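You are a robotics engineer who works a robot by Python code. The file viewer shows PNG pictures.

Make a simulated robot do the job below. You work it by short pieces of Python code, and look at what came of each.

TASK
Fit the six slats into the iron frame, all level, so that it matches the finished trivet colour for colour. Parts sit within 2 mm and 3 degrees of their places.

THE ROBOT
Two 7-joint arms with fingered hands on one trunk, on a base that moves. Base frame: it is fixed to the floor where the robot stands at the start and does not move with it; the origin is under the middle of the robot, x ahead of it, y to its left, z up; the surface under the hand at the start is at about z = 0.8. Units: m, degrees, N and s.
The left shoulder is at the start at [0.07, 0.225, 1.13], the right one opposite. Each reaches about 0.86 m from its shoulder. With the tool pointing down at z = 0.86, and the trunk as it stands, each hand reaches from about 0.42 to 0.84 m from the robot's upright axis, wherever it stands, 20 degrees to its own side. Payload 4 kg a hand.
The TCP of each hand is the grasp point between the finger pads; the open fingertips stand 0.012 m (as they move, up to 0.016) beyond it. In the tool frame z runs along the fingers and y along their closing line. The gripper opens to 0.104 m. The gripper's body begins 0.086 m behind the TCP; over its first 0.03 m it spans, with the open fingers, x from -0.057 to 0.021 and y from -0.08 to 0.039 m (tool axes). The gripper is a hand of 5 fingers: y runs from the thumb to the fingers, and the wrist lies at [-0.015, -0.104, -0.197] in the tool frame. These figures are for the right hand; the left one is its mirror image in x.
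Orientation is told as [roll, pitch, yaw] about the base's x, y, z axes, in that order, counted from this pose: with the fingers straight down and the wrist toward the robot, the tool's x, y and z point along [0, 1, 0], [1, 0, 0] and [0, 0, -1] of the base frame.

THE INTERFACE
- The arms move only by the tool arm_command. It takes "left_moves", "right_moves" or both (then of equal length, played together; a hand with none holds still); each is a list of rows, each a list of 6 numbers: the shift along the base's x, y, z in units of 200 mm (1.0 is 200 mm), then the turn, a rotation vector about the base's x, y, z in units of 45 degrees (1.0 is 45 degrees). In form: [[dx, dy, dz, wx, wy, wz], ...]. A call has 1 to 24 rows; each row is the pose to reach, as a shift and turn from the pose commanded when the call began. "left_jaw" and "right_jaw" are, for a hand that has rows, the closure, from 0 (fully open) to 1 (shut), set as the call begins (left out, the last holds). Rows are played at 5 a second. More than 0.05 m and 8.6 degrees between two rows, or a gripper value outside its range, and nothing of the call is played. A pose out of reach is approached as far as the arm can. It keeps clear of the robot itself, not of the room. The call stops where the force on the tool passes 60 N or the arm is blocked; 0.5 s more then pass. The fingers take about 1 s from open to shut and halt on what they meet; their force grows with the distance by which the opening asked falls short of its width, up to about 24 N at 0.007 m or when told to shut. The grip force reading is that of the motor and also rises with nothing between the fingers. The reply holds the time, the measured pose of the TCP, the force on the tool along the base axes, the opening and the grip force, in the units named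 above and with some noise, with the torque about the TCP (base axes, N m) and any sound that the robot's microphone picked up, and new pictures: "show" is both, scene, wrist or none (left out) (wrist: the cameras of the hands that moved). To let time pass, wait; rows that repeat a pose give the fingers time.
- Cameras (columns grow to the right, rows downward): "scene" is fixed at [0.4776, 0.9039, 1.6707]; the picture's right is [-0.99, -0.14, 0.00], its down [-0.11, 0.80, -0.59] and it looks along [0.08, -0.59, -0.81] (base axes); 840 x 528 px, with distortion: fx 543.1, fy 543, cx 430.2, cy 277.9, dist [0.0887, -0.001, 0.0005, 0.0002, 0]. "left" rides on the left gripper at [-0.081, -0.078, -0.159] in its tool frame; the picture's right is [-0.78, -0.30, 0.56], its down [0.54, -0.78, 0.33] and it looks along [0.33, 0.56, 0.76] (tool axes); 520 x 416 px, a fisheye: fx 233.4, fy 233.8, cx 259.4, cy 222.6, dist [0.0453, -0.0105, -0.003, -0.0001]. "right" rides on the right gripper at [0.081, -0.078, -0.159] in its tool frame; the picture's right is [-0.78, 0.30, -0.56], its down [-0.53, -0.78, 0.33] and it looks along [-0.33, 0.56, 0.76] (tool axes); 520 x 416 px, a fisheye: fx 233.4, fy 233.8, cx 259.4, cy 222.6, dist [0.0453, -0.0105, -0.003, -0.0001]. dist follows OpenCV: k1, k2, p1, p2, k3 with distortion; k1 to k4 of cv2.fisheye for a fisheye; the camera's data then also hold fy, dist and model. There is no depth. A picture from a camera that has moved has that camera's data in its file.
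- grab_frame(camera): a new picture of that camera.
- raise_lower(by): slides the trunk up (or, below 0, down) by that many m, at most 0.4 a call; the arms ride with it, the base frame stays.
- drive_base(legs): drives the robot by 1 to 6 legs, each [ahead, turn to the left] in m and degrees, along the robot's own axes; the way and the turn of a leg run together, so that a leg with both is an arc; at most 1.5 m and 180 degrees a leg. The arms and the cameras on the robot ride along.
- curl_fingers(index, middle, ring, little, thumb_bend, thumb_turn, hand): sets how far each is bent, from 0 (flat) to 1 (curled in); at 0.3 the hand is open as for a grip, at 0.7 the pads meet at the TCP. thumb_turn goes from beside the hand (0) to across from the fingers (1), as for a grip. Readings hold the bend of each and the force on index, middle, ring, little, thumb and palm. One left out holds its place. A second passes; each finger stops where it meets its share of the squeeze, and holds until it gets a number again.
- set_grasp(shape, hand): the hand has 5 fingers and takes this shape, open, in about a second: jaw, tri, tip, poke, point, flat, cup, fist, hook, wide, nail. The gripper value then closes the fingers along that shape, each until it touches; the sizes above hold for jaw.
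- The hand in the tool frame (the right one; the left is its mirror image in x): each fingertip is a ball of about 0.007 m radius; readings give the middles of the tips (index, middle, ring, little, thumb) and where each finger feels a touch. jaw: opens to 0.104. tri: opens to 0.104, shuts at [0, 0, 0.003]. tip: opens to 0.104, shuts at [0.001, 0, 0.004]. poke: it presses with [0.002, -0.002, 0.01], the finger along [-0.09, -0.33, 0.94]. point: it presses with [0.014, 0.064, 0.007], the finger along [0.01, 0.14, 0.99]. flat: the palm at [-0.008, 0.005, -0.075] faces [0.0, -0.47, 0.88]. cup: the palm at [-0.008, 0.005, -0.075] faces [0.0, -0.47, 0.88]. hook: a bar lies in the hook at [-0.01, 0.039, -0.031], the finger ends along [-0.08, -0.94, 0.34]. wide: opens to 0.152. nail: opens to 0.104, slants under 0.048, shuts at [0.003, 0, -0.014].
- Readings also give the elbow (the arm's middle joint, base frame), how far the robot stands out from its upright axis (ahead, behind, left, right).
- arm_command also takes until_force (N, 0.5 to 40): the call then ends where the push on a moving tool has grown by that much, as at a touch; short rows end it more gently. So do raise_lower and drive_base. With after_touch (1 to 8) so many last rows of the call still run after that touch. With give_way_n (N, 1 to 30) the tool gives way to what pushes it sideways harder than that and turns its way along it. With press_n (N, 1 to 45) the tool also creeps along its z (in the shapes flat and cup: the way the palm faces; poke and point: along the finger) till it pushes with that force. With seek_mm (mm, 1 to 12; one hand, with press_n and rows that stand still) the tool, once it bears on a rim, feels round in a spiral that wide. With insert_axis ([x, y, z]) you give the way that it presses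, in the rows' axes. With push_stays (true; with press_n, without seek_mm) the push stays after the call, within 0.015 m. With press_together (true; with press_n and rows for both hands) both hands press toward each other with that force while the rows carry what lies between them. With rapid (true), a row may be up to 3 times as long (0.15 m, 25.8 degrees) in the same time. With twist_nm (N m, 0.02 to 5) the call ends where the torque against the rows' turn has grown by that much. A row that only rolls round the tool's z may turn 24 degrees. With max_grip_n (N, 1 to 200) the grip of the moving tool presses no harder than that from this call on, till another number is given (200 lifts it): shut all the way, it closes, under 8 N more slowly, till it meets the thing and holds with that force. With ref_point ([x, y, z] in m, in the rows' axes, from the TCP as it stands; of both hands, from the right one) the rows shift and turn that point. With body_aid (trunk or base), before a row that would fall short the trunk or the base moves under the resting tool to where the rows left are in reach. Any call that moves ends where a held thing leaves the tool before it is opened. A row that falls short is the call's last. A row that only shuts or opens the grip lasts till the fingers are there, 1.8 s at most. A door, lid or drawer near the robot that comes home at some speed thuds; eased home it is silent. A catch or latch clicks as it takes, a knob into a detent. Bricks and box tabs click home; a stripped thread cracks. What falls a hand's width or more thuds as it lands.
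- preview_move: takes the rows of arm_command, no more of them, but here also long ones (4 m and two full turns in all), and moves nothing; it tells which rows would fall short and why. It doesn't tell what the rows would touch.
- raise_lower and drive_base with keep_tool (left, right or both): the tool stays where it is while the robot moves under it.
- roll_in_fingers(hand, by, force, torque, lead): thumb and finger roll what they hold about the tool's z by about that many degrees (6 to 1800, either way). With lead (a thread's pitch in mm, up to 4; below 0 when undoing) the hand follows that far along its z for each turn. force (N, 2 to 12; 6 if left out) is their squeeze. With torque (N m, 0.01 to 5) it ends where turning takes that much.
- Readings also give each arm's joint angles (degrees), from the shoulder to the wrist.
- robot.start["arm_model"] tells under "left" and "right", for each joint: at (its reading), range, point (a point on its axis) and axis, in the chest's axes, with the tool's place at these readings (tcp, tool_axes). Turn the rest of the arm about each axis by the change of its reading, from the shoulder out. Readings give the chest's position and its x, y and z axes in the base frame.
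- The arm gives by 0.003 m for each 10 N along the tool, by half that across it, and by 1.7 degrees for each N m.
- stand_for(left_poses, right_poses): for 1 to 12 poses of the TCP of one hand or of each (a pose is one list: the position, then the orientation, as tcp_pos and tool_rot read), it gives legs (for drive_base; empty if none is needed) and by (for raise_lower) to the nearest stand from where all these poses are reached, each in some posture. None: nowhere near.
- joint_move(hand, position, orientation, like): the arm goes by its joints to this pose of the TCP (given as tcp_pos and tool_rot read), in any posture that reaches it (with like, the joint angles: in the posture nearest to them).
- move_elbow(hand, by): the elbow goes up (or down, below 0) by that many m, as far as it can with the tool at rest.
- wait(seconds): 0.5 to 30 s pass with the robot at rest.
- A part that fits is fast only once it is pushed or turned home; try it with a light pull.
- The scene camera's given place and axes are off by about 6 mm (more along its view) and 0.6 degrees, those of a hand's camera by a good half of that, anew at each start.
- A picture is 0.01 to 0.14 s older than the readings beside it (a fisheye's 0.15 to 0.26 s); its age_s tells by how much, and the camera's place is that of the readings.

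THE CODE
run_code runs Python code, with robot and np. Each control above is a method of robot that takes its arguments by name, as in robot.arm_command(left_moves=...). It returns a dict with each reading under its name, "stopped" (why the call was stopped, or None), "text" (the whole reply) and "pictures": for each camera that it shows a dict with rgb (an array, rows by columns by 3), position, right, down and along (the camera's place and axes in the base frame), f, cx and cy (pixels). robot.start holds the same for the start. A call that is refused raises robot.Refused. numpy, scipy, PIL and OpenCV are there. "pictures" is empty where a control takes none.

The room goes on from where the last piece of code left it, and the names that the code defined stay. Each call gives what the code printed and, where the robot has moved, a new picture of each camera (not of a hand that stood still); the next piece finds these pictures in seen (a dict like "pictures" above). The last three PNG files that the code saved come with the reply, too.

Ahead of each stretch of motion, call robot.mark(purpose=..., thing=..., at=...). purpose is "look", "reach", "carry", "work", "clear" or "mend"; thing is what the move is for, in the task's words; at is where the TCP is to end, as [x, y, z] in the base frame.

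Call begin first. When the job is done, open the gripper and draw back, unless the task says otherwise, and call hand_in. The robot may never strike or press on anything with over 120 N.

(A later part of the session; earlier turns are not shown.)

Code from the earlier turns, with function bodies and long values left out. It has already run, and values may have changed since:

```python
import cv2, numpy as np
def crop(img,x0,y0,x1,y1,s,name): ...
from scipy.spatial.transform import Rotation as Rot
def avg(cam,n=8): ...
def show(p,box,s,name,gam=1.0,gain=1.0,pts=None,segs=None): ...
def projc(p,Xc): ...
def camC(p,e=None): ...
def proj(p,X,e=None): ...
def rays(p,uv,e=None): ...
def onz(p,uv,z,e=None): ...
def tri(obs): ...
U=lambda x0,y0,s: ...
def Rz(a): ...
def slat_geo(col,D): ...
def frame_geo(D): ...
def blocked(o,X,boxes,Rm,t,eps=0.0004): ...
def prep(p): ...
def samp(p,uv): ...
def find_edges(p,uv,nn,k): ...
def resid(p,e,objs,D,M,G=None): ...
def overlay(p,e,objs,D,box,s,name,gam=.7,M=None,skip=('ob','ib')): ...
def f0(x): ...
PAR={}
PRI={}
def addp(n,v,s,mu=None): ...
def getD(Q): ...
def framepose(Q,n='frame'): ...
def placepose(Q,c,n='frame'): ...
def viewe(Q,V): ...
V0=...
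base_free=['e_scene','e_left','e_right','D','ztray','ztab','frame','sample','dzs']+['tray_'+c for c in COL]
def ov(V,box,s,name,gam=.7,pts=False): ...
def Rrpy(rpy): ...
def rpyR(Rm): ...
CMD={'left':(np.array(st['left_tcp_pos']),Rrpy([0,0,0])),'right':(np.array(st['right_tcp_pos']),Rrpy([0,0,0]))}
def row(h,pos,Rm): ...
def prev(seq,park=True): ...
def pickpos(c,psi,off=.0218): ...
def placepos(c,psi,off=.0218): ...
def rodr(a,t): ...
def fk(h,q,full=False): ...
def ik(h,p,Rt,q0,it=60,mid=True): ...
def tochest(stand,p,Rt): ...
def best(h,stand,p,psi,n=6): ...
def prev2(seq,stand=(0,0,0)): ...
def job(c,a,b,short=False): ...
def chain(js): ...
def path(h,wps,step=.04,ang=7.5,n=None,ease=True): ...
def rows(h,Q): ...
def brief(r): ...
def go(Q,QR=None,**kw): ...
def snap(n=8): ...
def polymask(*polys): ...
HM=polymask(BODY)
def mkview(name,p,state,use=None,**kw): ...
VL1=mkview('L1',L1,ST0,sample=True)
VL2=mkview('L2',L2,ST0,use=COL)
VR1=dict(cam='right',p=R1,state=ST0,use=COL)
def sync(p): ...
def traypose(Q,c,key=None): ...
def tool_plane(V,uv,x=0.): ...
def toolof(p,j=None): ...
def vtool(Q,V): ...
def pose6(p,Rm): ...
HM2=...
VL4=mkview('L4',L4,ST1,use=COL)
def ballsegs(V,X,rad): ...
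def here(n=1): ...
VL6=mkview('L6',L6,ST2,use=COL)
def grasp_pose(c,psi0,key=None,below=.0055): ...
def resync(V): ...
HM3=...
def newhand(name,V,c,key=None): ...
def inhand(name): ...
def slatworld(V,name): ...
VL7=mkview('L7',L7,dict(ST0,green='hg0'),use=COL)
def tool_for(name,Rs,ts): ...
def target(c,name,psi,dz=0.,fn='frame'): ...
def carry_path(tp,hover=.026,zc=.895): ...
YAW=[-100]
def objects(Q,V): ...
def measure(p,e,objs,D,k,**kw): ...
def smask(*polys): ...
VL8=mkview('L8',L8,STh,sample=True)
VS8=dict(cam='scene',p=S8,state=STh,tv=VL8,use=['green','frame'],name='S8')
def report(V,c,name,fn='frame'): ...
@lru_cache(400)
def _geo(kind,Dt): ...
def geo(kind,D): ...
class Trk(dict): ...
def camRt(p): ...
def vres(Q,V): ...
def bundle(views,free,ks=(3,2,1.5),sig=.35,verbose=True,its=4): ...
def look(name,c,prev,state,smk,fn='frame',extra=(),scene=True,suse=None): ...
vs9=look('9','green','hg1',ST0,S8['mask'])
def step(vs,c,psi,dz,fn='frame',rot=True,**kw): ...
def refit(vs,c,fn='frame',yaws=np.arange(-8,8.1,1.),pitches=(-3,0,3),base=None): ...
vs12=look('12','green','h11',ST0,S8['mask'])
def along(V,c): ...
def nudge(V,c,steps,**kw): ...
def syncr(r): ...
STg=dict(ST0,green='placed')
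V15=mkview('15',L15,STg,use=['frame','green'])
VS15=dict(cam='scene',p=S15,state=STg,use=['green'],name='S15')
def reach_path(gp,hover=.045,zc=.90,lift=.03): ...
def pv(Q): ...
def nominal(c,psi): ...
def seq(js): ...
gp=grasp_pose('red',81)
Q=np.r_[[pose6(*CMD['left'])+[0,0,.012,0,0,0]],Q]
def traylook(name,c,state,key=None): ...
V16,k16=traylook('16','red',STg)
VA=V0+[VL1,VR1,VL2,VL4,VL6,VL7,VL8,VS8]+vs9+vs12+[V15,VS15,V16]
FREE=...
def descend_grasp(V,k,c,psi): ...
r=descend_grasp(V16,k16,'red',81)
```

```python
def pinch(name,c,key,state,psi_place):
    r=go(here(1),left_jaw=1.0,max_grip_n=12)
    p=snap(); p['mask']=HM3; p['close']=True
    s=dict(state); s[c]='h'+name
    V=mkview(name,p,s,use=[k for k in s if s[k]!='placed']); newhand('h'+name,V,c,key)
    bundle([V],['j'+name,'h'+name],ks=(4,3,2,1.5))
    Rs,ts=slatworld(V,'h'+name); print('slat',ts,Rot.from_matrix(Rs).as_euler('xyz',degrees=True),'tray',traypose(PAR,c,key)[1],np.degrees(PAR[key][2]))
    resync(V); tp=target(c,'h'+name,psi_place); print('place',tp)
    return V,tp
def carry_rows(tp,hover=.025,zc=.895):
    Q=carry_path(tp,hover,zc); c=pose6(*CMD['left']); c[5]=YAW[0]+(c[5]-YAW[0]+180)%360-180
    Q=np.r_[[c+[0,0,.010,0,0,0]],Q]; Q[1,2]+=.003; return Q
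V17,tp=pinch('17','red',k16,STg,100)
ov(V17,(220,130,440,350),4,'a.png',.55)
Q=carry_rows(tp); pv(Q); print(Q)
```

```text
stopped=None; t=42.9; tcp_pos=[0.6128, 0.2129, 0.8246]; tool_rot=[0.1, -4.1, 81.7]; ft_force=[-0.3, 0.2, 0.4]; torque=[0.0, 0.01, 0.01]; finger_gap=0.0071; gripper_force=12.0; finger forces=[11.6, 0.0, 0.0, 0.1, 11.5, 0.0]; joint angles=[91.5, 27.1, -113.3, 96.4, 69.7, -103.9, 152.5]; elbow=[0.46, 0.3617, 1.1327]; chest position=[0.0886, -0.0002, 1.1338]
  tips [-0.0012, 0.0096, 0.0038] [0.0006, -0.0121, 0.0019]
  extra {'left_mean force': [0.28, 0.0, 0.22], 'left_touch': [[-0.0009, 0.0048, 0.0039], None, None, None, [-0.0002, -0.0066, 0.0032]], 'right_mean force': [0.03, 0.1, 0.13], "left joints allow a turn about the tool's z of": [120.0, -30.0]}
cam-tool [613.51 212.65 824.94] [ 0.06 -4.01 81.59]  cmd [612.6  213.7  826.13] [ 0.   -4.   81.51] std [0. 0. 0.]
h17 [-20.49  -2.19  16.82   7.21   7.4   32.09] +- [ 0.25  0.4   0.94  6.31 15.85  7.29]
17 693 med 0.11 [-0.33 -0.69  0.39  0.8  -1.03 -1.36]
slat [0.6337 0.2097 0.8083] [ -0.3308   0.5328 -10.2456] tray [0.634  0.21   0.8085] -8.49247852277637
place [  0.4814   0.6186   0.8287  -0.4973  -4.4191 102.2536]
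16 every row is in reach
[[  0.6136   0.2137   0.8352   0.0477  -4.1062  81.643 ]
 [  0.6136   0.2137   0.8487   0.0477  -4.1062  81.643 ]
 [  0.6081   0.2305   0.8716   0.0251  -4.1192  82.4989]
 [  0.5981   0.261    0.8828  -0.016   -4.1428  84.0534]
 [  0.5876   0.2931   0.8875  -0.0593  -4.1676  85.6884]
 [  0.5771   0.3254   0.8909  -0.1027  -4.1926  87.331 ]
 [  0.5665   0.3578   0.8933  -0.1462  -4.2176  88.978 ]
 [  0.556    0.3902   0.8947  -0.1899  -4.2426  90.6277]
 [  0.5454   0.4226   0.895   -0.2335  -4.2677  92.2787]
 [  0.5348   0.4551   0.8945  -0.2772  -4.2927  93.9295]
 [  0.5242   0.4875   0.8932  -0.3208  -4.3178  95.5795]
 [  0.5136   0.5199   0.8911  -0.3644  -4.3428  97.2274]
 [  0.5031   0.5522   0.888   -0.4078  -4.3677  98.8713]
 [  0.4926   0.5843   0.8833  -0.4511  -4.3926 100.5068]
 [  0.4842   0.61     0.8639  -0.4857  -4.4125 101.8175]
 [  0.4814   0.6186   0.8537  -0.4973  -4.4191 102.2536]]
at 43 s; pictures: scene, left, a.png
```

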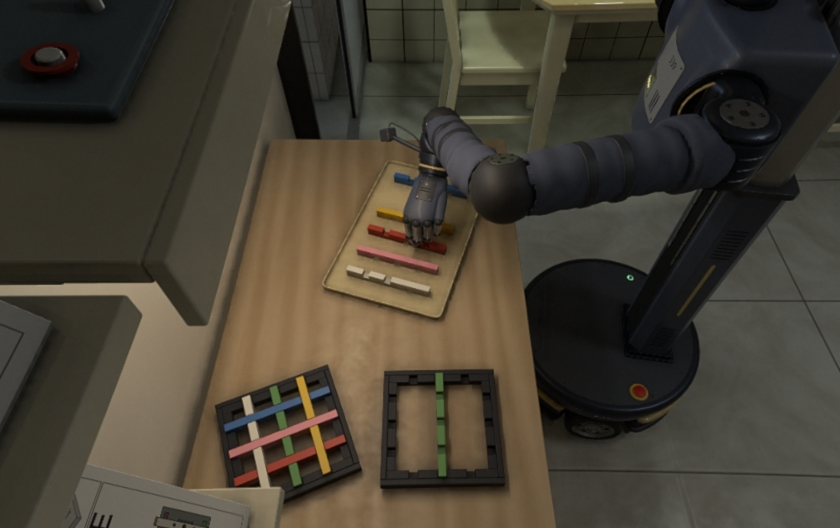

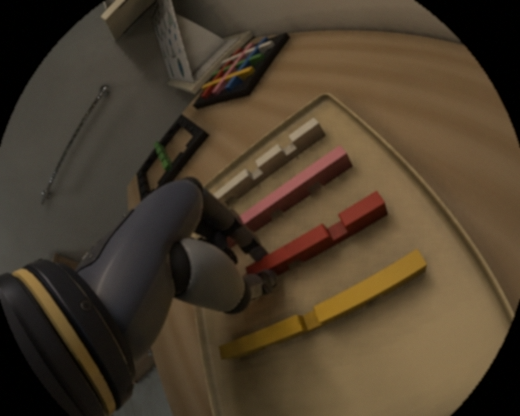

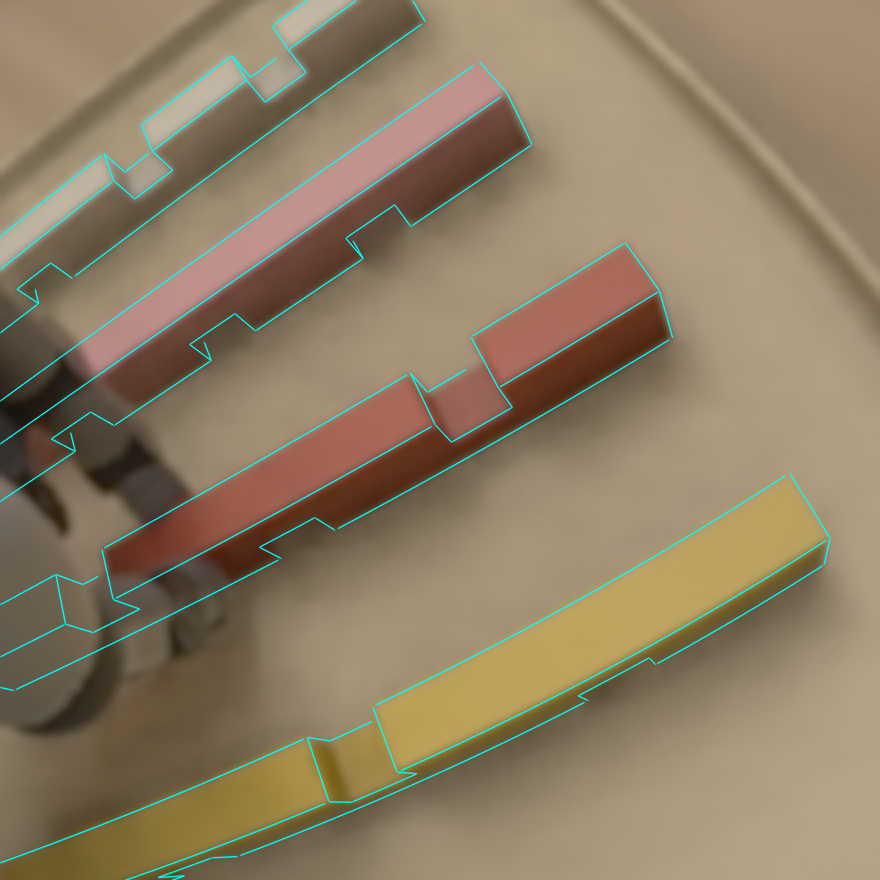

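```python
robot.mark(purpose='carry',thing='red slat',at=[float(v) for v in tp[:3]])
r=go(Q); YAW[0]=Q[-1,5]
r=robot.wait(seconds=.5); brief(r)
Sp=avg('scene',8); show(Sp,(350,330,530,510),6,'b.png',gam=.55)
```

```text
stopped=None; t=46.5; tcp_pos=[0.4794, 0.6184, 0.8515]; tool_rot=[-0.7, -4.3, 102.4]; ft_force=[0.3, -0.7, -0.3]; torque=[0.05, 0.02, 0.01]; finger_gap=0.0063; gripper_force=12.0; finger forces=[12.0, 0.0, 0.1, 0.0, 12.1, 0.1]; joint angles=[105.6, 87.1, -122.1, 101.5, 50.9, -93.8, 121.3]; elbow=[0.1947, 0.5515, 1.1285]; chest position=[0.0886, -0.0002, 1.1301]
  tips [-0.0012, 0.0096, 0.0038] [0.0006, -0.0121, 0.0019]
  extra {'left_touch': [[-0.0017, 0.0062, 0.0038], None, None, None, [-0.0001, -0.0065, 0.0031]], "left joints allow a turn about the tool's z of": [250.0, -70.0]}
stopped=None; t=47.0; tcp_pos=[0.4794, 0.618, 0.8516]; tool_rot=[-0.7, -4.3, 102.3]; ft_force=[0.3, -0.3, -0.1]; torque=[0.02, 0.02, 0.04]; finger_gap=0.0063; gripper_force=12.0; finger forces=[12.0, 0.0, 0.1, 0.0, 12.0, 0.1]; joint angles=[105.6, 87.1, -122.1, 101.6, 50.9, -93.9, 121.4]; elbow=[0.1947, 0.5515, 1.1285]; chest position=[0.0886, -0.0002, 1.1301]
  tips [-0.0012, 0.0096, 0.0038] [0.0006, -0.0121, 0.0019]
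  extra {'left_mean force': [0.01, -0.3, -0.02], 'left_touch': [[-0.0013, 0.0062, 0.0037], None, None, None, [-0.0001, -0.0061, 0.0033]], 'right_mean force': [-0.31, 0.25, 0.24]}
at 47 s; pictures: scene, left, b.png
```

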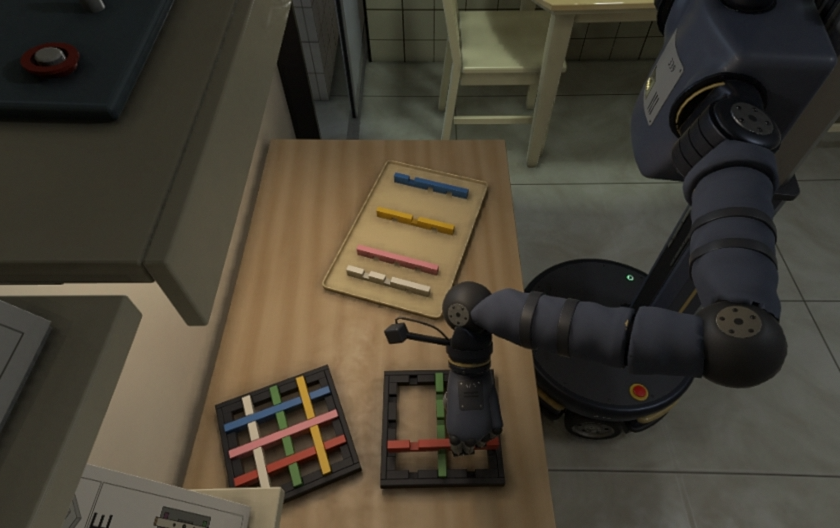

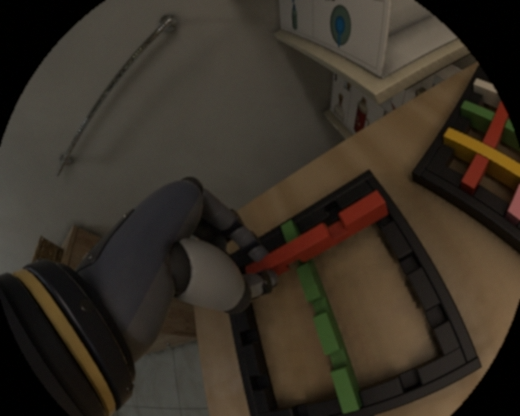

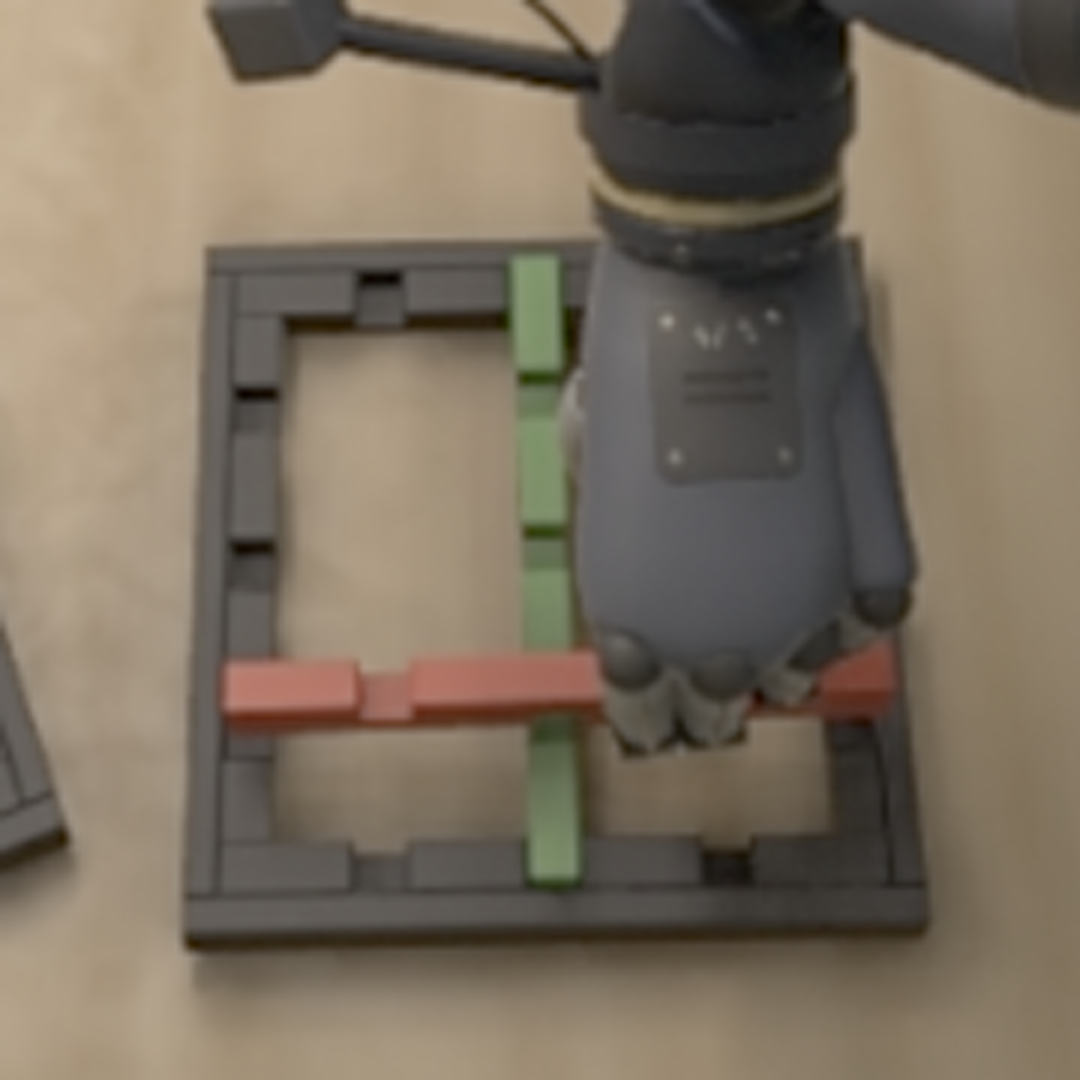

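```python
SMred=smask([[446,300],[492,300],[494,372],[505,425],[503,437],[494,440],[486,443],[484,450],[475,457],[449,457],[446,425],[441,400]])
vs18=look('18','red','h17',STg,SMred,suse=['red','green'])
refit(vs18,'red',yaws=[-2,-1,0,1,2],pitches=(-1.5,0,1.5),base='h17')
ov(vs18[0],(220,140,490,416),4,'a.png',.55); ov(vs18[1],(370,355,520,500),7,'b.png',.55)
```

```text
cam-tool [479.67 617.98 854.49] [ -0.61  -4.33 102.07]  cmd [481.39 618.61 853.68] [ -0.5   -4.42 102.25] std [0. 0. 0.]
h18 [-20.96  -2.37  15.69  -9.41  16.17  -7.66] +- [0.13 0.15 0.23 6.87 4.32 1.98]
18 940 med 0.18 [ 1.02  1.03  2.14 -2.01 -1.18 -1.13]
S18 115 med 0.13 
slat in place axes: mid [-2.08 -0.64 24.43] ends [array([-85.62,  -1.32,  25.64]), array([81.46,  0.04, 23.22])] rot [0.39 0.83 0.47]
(np.float64(254.47284563819375), 0, 0)
h18 [-20.96  -2.37  15.69  -9.71  16.4   -7.72] +- [0.13 0.15 0.23 6.95 4.33 1.98]
18 940 med 0.18 [ 1.02  1.03  2.14 -2.01 -1.18 -1.13]
S18 115 med 0.13 
slat in place axes: mid [-2.08 -0.64 24.43] ends [array([-85.62,  -1.32,  25.66]), array([81.45,  0.05, 23.21])] rot [0.41 0.84 0.47]
at 47 s; pictures: a.png, b.png
```

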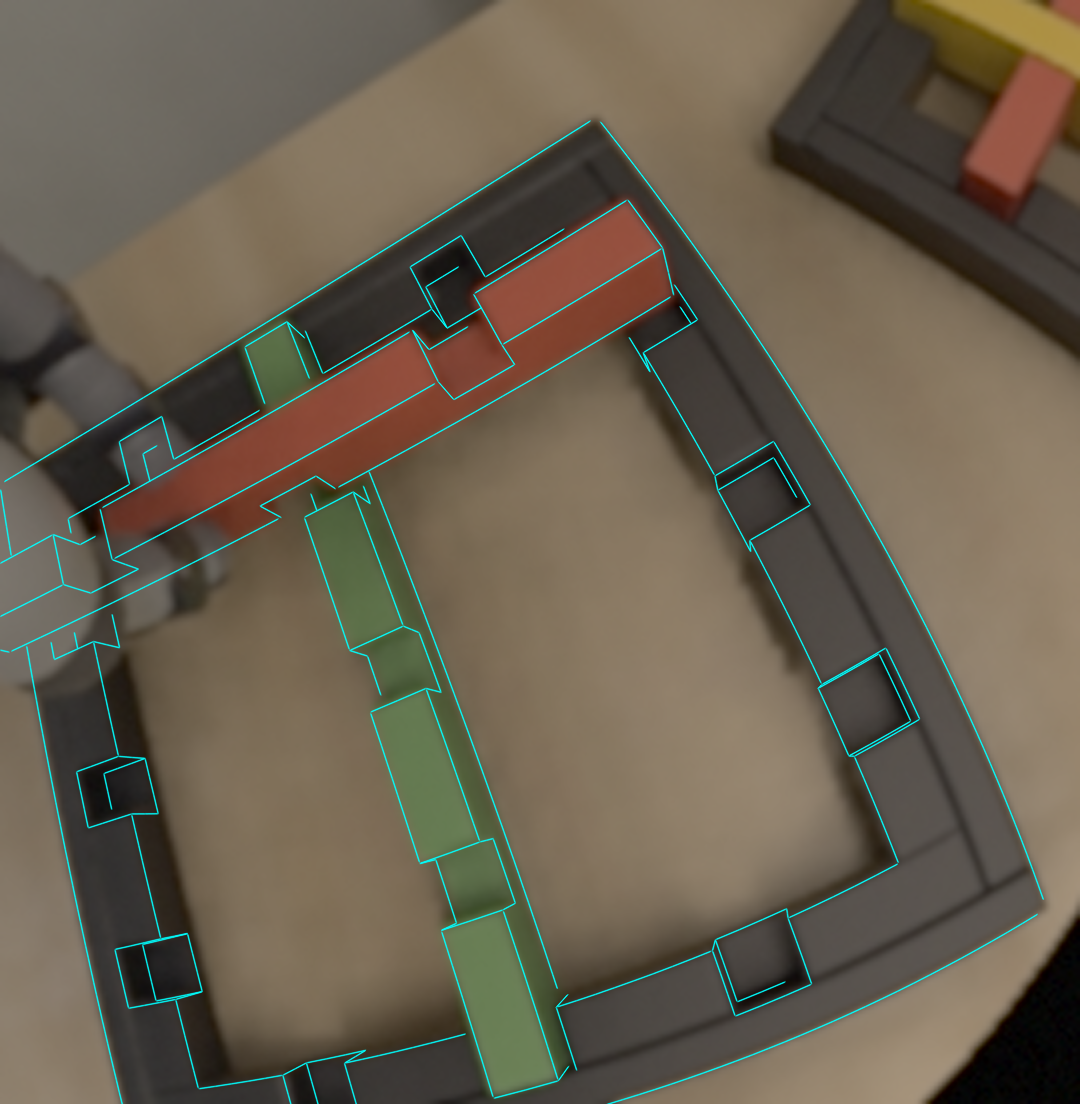

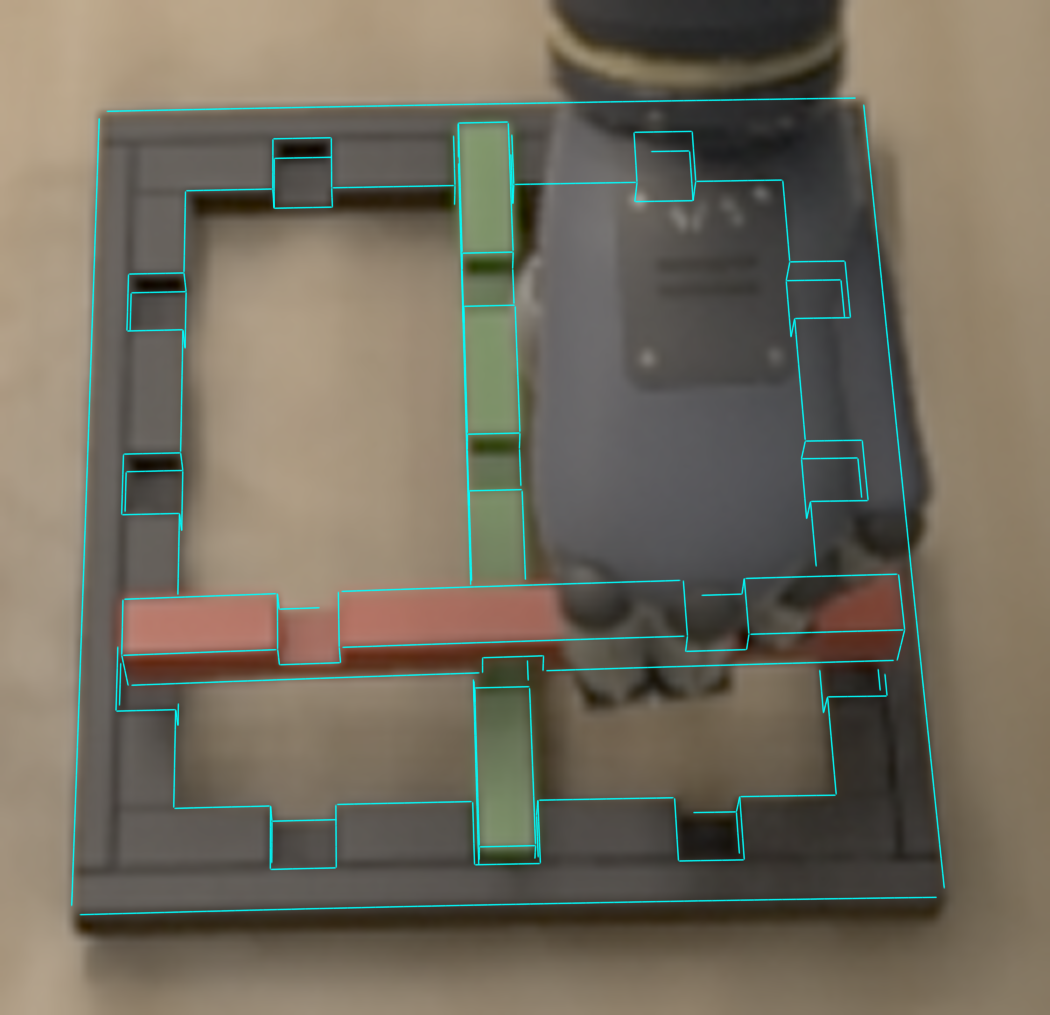

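```python
r=step(vs18,'red',100,.013,prof=((1,.3),(1,.7),(1,1)),until_force=2.5)
r=robot.wait(seconds=.5); brief(r)
vs19=look('19','red','h18',STg,SMred,suse=['red','green'])
ov(vs19[0],(220,140,490,416),4,'a.png',.55); ov(vs19[1],(370,355,520,500),6,'b.png',.55)
```

```text
move [  1.67   1.24 -11.75  -0.83   0.43  -0.41]
stopped=None; t=48.0; tcp_pos=[0.4811, 0.6191, 0.8396]; tool_rot=[-1.1, -3.8, 102.3]; ft_force=[0.2, -0.1, -0.1]; torque=[-0.01, 0.01, -0.01]; finger_gap=0.0063; gripper_force=12.0; finger forces=[11.9, 0.0, 0.0, 0.0, 12.0, 0.0]; joint angles=[104.2, 86.5, -122.7, 100.6, 51.1, -91.4, 122.5]; elbow=[0.1966, 0.552, 1.1249]; chest position=[0.0886, -0.0002, 1.1301]
  tips [-0.0012, 0.0096, 0.0038] [0.0006, -0.0121, 0.0019]
  extra {'left_touch': [[-0.001, 0.0064, 0.0038], None, None, None, [-0.0005, -0.0062, 0.0027]], "left joints allow a turn about the tool's z of": [250.0, -70.0]}
stopped=None; t=48.5; tcp_pos=[0.4811, 0.6191, 0.8398]; tool_rot=[-1.1, -3.8, 102.3]; ft_force=[-0.3, -0.4, -0.8]; torque=[0.01, 0.01, -0.04]; finger_gap=0.0063; gripper_force=12.0; finger forces=[11.9, 0.1, 0.1, 0.0, 12.0, 0.0]; joint angles=[104.2, 86.5, -122.7, 100.6, 51.1, -91.4, 122.5]; elbow=[0.1966, 0.552, 1.1249]; chest position=[0.0886, -0.0001, 1.1301]
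  tips [-0.0012, 0.0096, 0.0038] [0.0006, -0.0121, 0.0019]
  extra {'left_mean force': [-0.25, -0.07, -0.67], 'left_touch': [[-0.0013, 0.0062, 0.0046], None, None, None, [0.0005, -0.006, 0.0035]], 'right_mean force': [-0.12, 0.08, 0.26]}
cam-tool [481.36 618.72 841.04] [ -1.26  -3.7  102.16]  cmd [480.58 619.06 840.21] [ -1.4   -3.87 101.8 ] std [0. 0. 0.]
h19 [-20.9   -2.36  15.64  -2.4    9.67   0.97] +- [0.12 0.15 0.23 6.92 4.42 2.  ]
19 984 med 0.18 [ 0.76 -0.25  0.81 -1.54 -2.96  0.88]
S19 115 med 0.13 
slat in place axes: mid [ 0.42  0.04 13.08] ends [array([-83.12,  -0.59,  14.37]), array([83.96,  0.66, 11.79])] rot [-0.05  0.88  0.43]
at 49 s; pictures: scene, left, a.png, b.png
```

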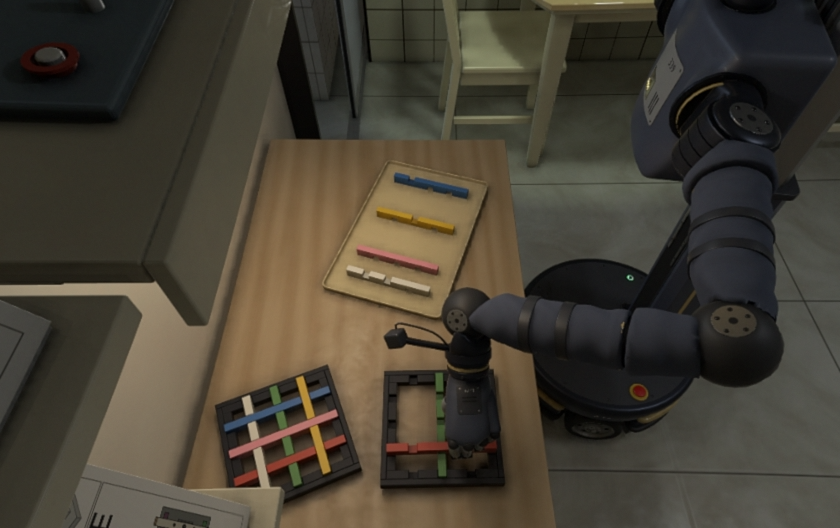

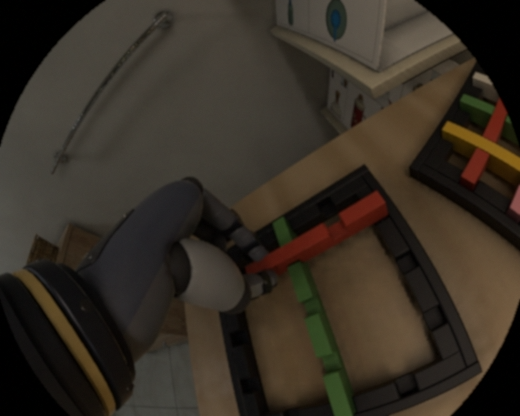

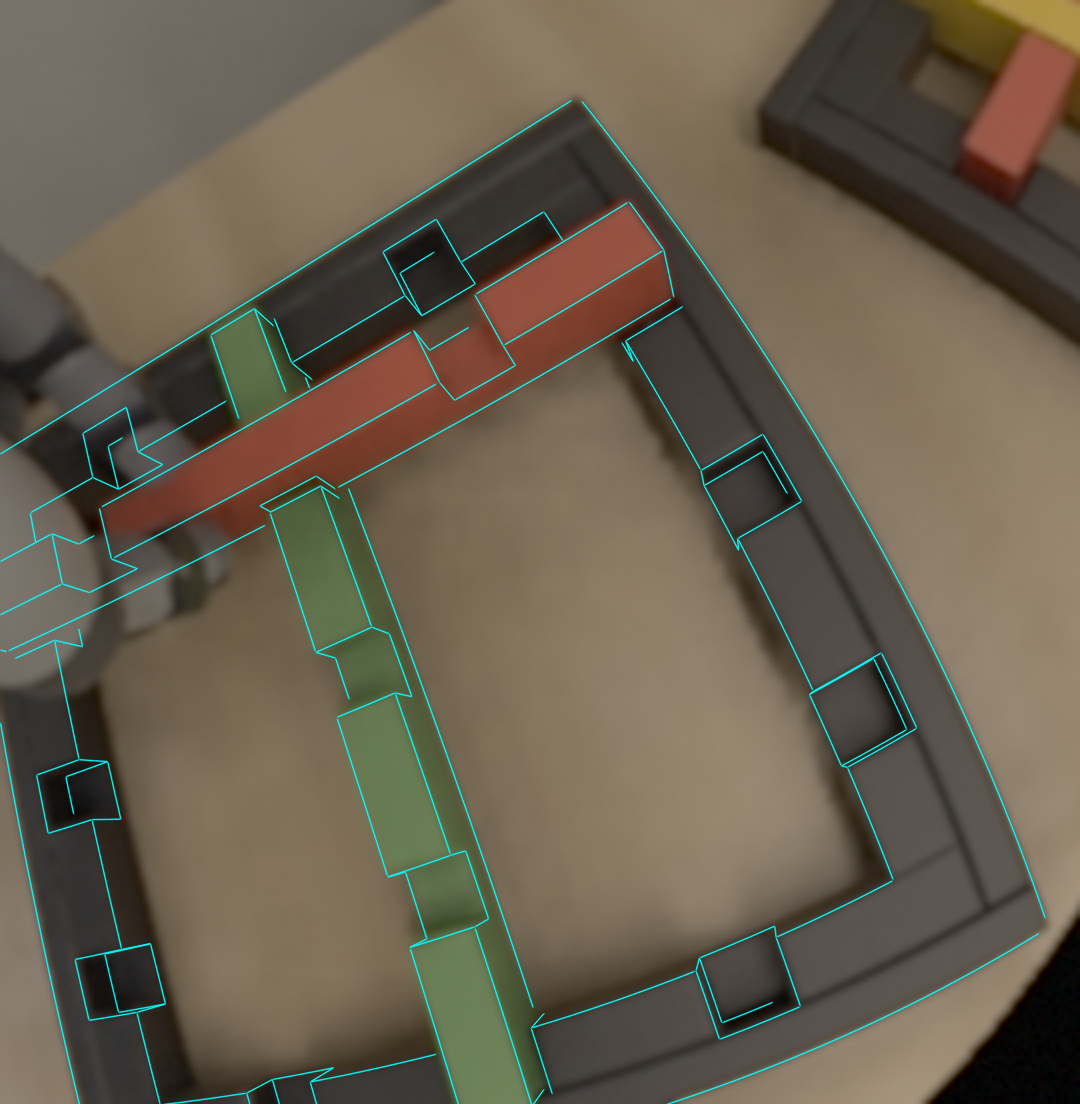

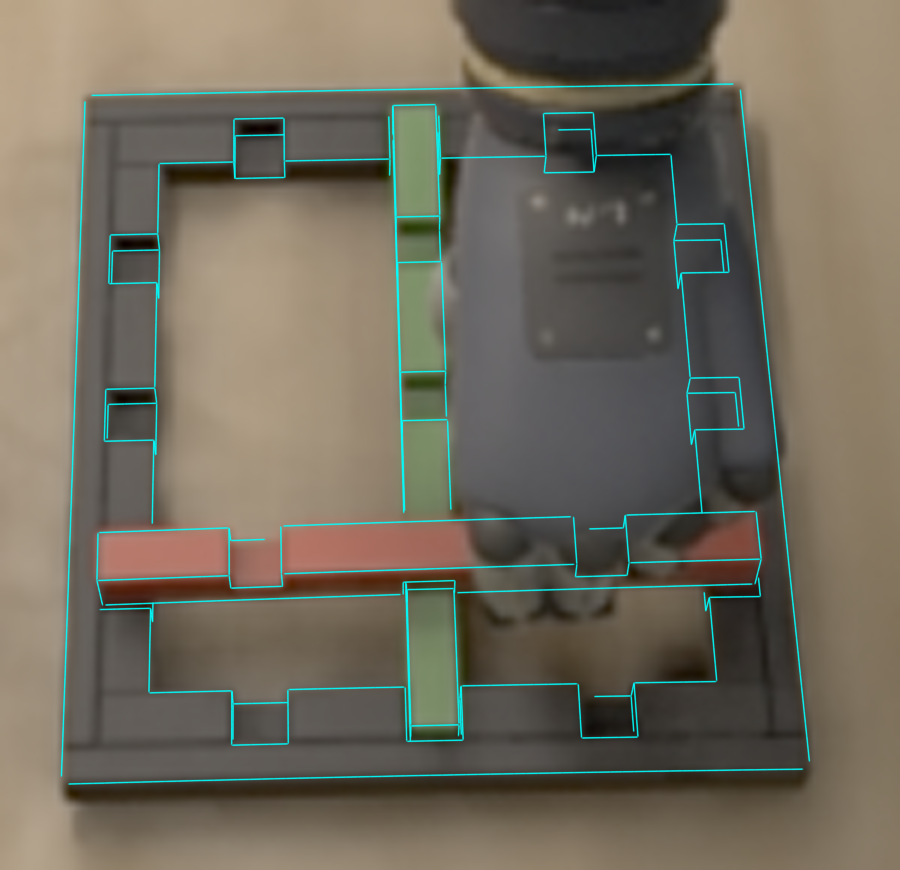

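```python
r=step(vs19,'red',100,.005,prof=((.9,.1),(.9,.5),(.9,1)),until_force=2.5)
r=robot.wait(seconds=.5); brief(r)
vs20=look('20','red','h19',STg,SMred,suse=['red','green'])
refit(vs20,'red',yaws=[-1,0,1],pitches=(-4,-2,0,2,4),base='h19')
ov(vs20[0],(220,140,490,416),4,'a.png',.55); ov(vs20[1],(370,355,520,500),6,'b.png',.55)
```

```text
move [-0.66 -0.01 -8.41 -0.89 -0.02 -0.37]
stopped=None; t=49.6; tcp_pos=[0.4805, 0.6189, 0.8302]; tool_rot=[-2.4, -3.7, 101.6]; ft_force=[-0.3, 0.7, 0.5]; torque=[0.03, 0.0, -0.01]; finger_gap=0.0063; gripper_force=12.4; finger forces=[12.0, 0.0, 0.1, 0.0, 12.0, 0.1]; joint angles=[103.1, 87.0, -123.1, 101.2, 49.8, -89.2, 123.8]; elbow=[0.1963, 0.5562, 1.1281]; chest position=[0.0887, -0.0001, 1.1301]
  tips [-0.0012, 0.0096, 0.0038] [-0.0006, -0.0111, 0.0038]
  extra {'left_touch': [[-0.0003, 0.0056, 0.004], None, None, None, [0.0, -0.0065, 0.004]], "left joints allow a turn about the tool's z of": [250.0, -70.0]}
stopped=None; t=50.1; tcp_pos=[0.4805, 0.6189, 0.8304]; tool_rot=[-2.4, -3.7, 101.6]; ft_force=[-0.2, 0.0, 0.1]; torque=[-0.03, -0.04, -0.04]; finger_gap=0.0063; gripper_force=12.0; finger forces=[12.1, 0.0, 0.0, 0.0, 11.9, 0.1]; joint angles=[103.1, 87.0, -123.1, 101.2, 49.8, -89.3, 123.7]; elbow=[0.1963, 0.5562, 1.1281]; chest position=[0.0886, -0.0001, 1.1301]
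  tips [-0.0012, 0.0096, 0.0038] [-0.0006, -0.0111, 0.0038]
  extra {'left_mean force': [-0.06, 0.11, -0.64], 'left_touch': [[-0.0004, 0.0055, 0.004], None, None, None, [-0.0005, -0.0063, 0.0024]], 'right_mean force': [-0.11, -0.22, -0.26]}
cam-tool [481.04 619.66 832.42] [ -2.38  -3.68 101.45]  cmd [480.56 619.06 831.96] [ -1.87  -3.73 101.89] std [0. 0. 0.]
h20 [-20.94  -2.12  15.8   -7.81  -6.78  -5.4 ] +- [0.14 0.15 0.22 7.04 4.41 2.03]
20 968 med 0.17 [ 0.1  -0.07  0.36 -3.02 -0.31  0.38]
S20 115 med 0.11 
slat in place axes: mid [0.45 0.31 5.06] ends [array([-83.09,   0.38,   3.96]), array([83.99,  0.24,  6.15])] rot [ 0.27 -0.75 -0.05]
(np.float64(258.1990857732373), 0, 0)
h20 [-20.94  -2.12  15.8   -8.07  -6.87  -5.39] +- [0.14 0.15 0.22 7.12 4.43 2.03]
20 968 med 0.17 [ 0.1  -0.07  0.36 -3.03 -0.31  0.38]
S20 115 med 0.11 
slat in place axes: mid [0.45 0.31 5.05] ends [array([-83.09,   0.38,   3.95]), array([83.99,  0.24,  6.15])] rot [ 0.29 -0.75 -0.05]
at 50 s; pictures: scene, left, a.png, b.png
```

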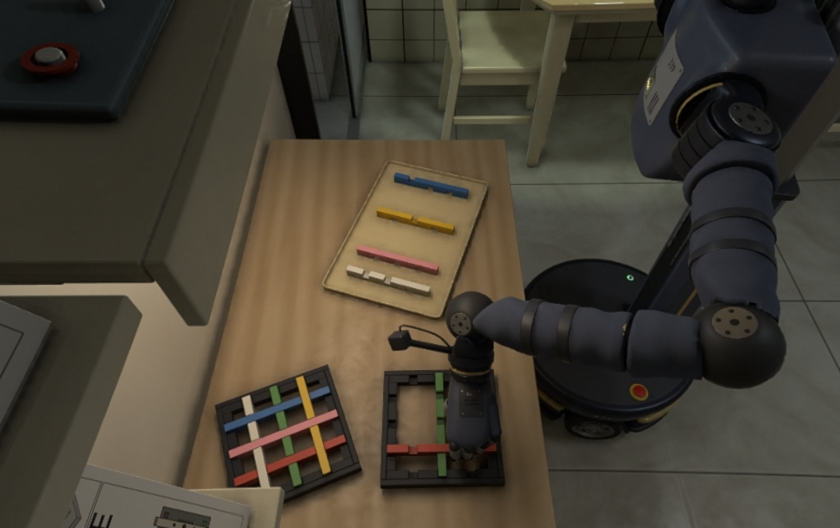

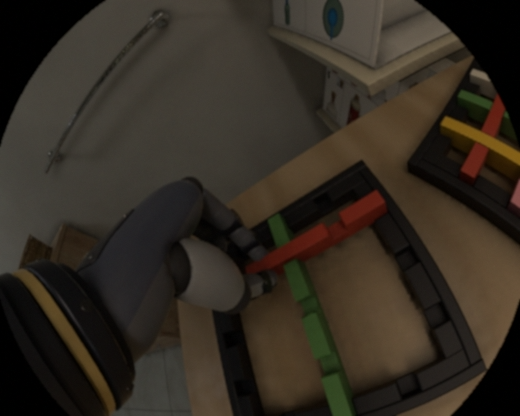

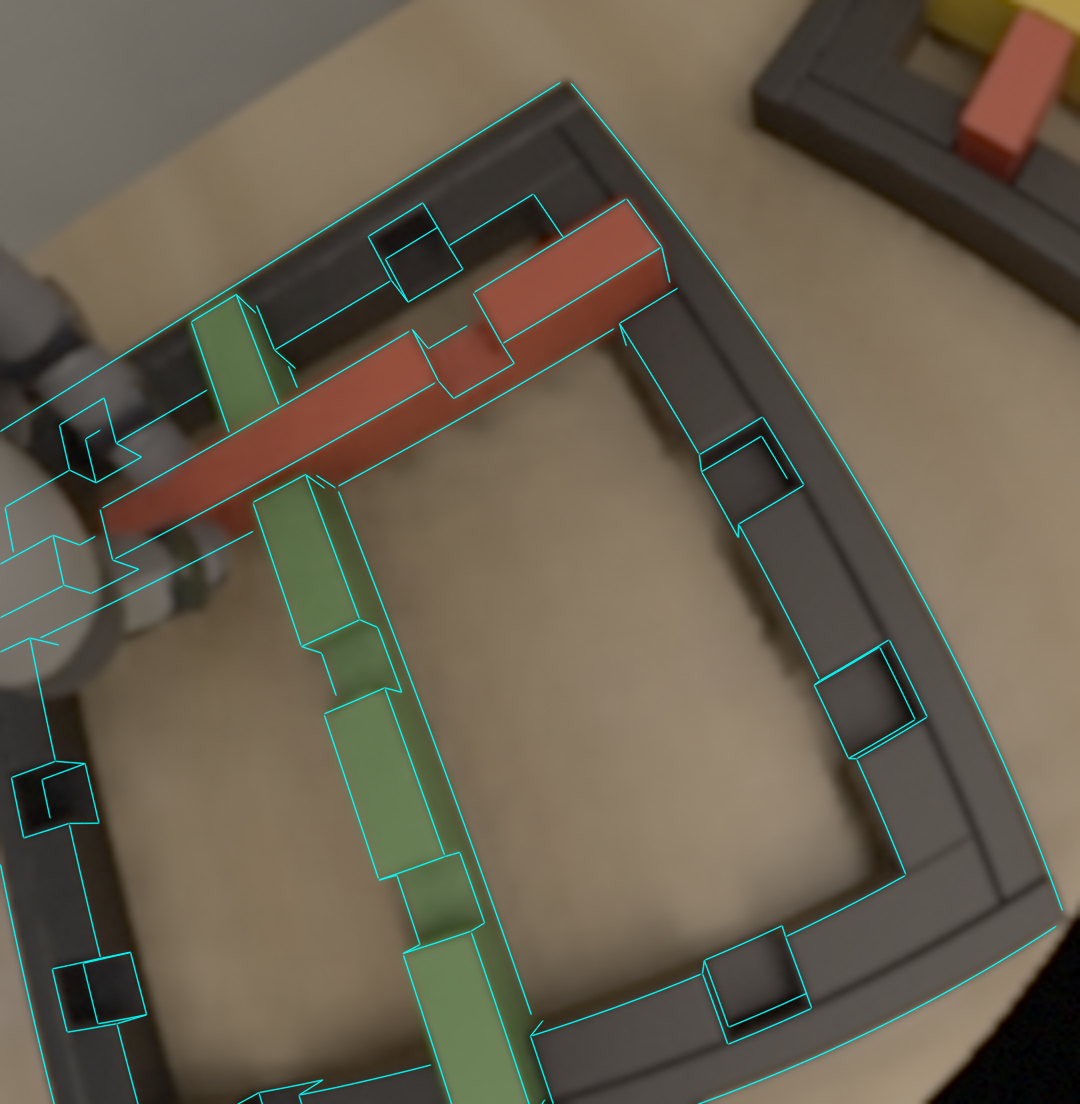

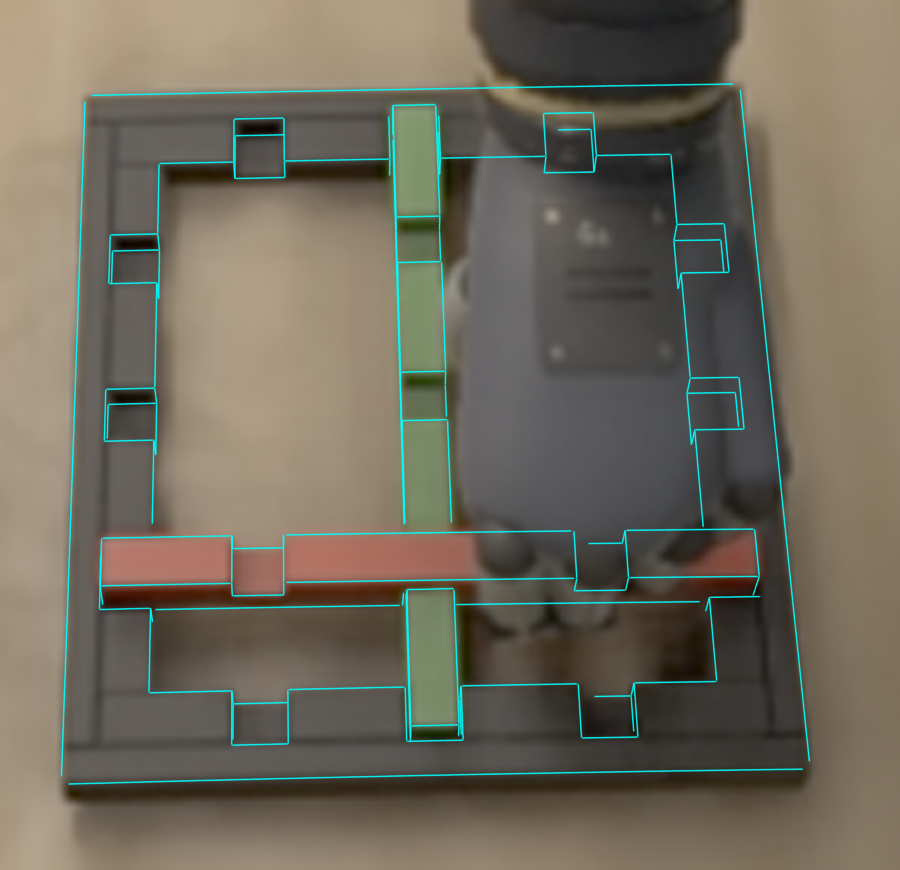

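```python
def press_home(vs,c,psi):
    robot.mark(purpose='work',thing=c+' slat',at=[float(v) for v in target(c,vs[0]['state'][c],psi)[:3]])
    r=step(vs,c,psi,-.003,rot=False,prof=((.7,.35),(.7,.6),(.7,.8),(.7,1)),until_force=3.5)
    if r['stopped']: syncr(r)
    return r
def release(name,c,state,smk,gap=.021):
    robot.mark(purpose='clear',thing=c+' slat',at=[float(v) for v in CMD['left'][0]+[0,0,.04]])
    r=go(here(1),left_jaw=1-gap/.104)
    p=snap(); p['mask']=HM2|HM; p['close']=True
    s=dict(state); s[c]='placed'; addp('pl_'+c,np.zeros(6),[.001,.001,.002,.02,.02,.02]); pl=[k for k in s if s[k]=='placed']
    V=mkview(name,p,s,use=['frame']+pl); Sp=avg('scene',8); Sp['mask']=smk
    VS=dict(cam='scene',p=Sp,state=s,use=pl,name='S'+name)
    bundle([V,VS],['j'+name]+['pl_'+k for k in pl],ks=(3,2,1.5,1.2))
    return [V,VS],s
r=press_home(vs20,'red',100)
print('tcp z',r['left_tcp_pos'][2],'expected',target('red','h20',100)[2])
if r['stopped'] and r['left_tcp_pos'][2]<target('red','h20',100)[2]+.001:
    vs21,STr=release('21','red',STg,SMred)
    ov(vs21[0],(220,140,490,416),4,'a.png',.55)
```

```text
move [-0.39 -0.39 -8.05  0.    0.    0.  ]
stopped=stopped in row 4 (left hand): the force on the tool changed by as much as was asked; the commanded pose now lies on the row's line, as far along as the tool got; t=51.6; tcp_pos=[0.4783, 0.6191, 0.827]; tool_rot=[-2.4, -3.7, 101.6]; ft_force=[0.5, 0.8, 0.8]; torque=[-0.01, 0.02, 0.04]; finger_gap=0.0063; gripper_force=11.3; finger forces=[12.3, 0.0, 0.0, 0.0, 12.3, 0.0]; joint angles=[102.3, 86.8, -123.2, 101.0, 49.7, -88.6, 124.4]; elbow=[0.1964, 0.5553, 1.1257]; chest position=[0.0885, -0.0004, 1.1301]
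  tips [-0.0012, 0.0096, 0.0038] [-0.0006, -0.0111, 0.0038]
  extra {'left_touch': [[-0.0014, 0.0057, 0.004], None, None, None, [-0.0003, -0.0064, 0.0036]], "left joints allow a turn about the tool's z of": [90.0, -70.0], 'stopped in row 4 (left hand)': "the force on the tool changed by as much as was asked; the commanded pose now lies on the row's line, as far along as the tool got"}
tcp z 0.827 expected 0.8272403598892228
stopped=None; t=53.1; tcp_pos=[0.4784, 0.6192, 0.8266]; tool_rot=[-2.4, -3.7, 101.6]; ft_force=[-0.3, 0.2, 0.7]; torque=[-0.01, 0.04, 0.02]; finger_gap=0.0192; gripper_force=0.0; finger forces=[0.0, 0.0, 0.0, 0.0, 0.1, 0.0]; joint angles=[102.3, 86.8, -123.2, 101.0, 49.7, -88.5, 124.4]; elbow=[0.1964, 0.5553, 1.1257]; chest position=[0.0886, -0.0002, 1.1301]
  tips [0.0, 0.0178, 0.0047] [-0.0012, -0.018, 0.0032]
  extra {'left_mean force': [-0.18, -0.39, 0.41], 'right_mean force': [-0.05, -0.04, -0.07], "left joints allow a turn about the tool's z of": [90.0, -70.0]}
cam-tool [481.36 617.25 826.52] [ -2.43  -3.53 101.54]  cmd [478.3 619.1 827. ] [ -2.4  -3.7 101.6] std [0. 0. 0.]
pl_green [ 0.06 -0.35  0.11 -4.17 -1.06 -0.41] +- [0.14 0.11 0.31 4.49 5.13 1.81]
pl_red [-0.42  0.34  0.18  4.44 -1.13 -2.43] +- [0.16 0.16 0.24 6.92 4.61 2.31]
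21 972 med 0.15 [-0.92 -1.46  1.51 -0.14 -2.55  1.25]
S21 115 med 0.2
at 53 s; pictures: scene, left, a.png
```

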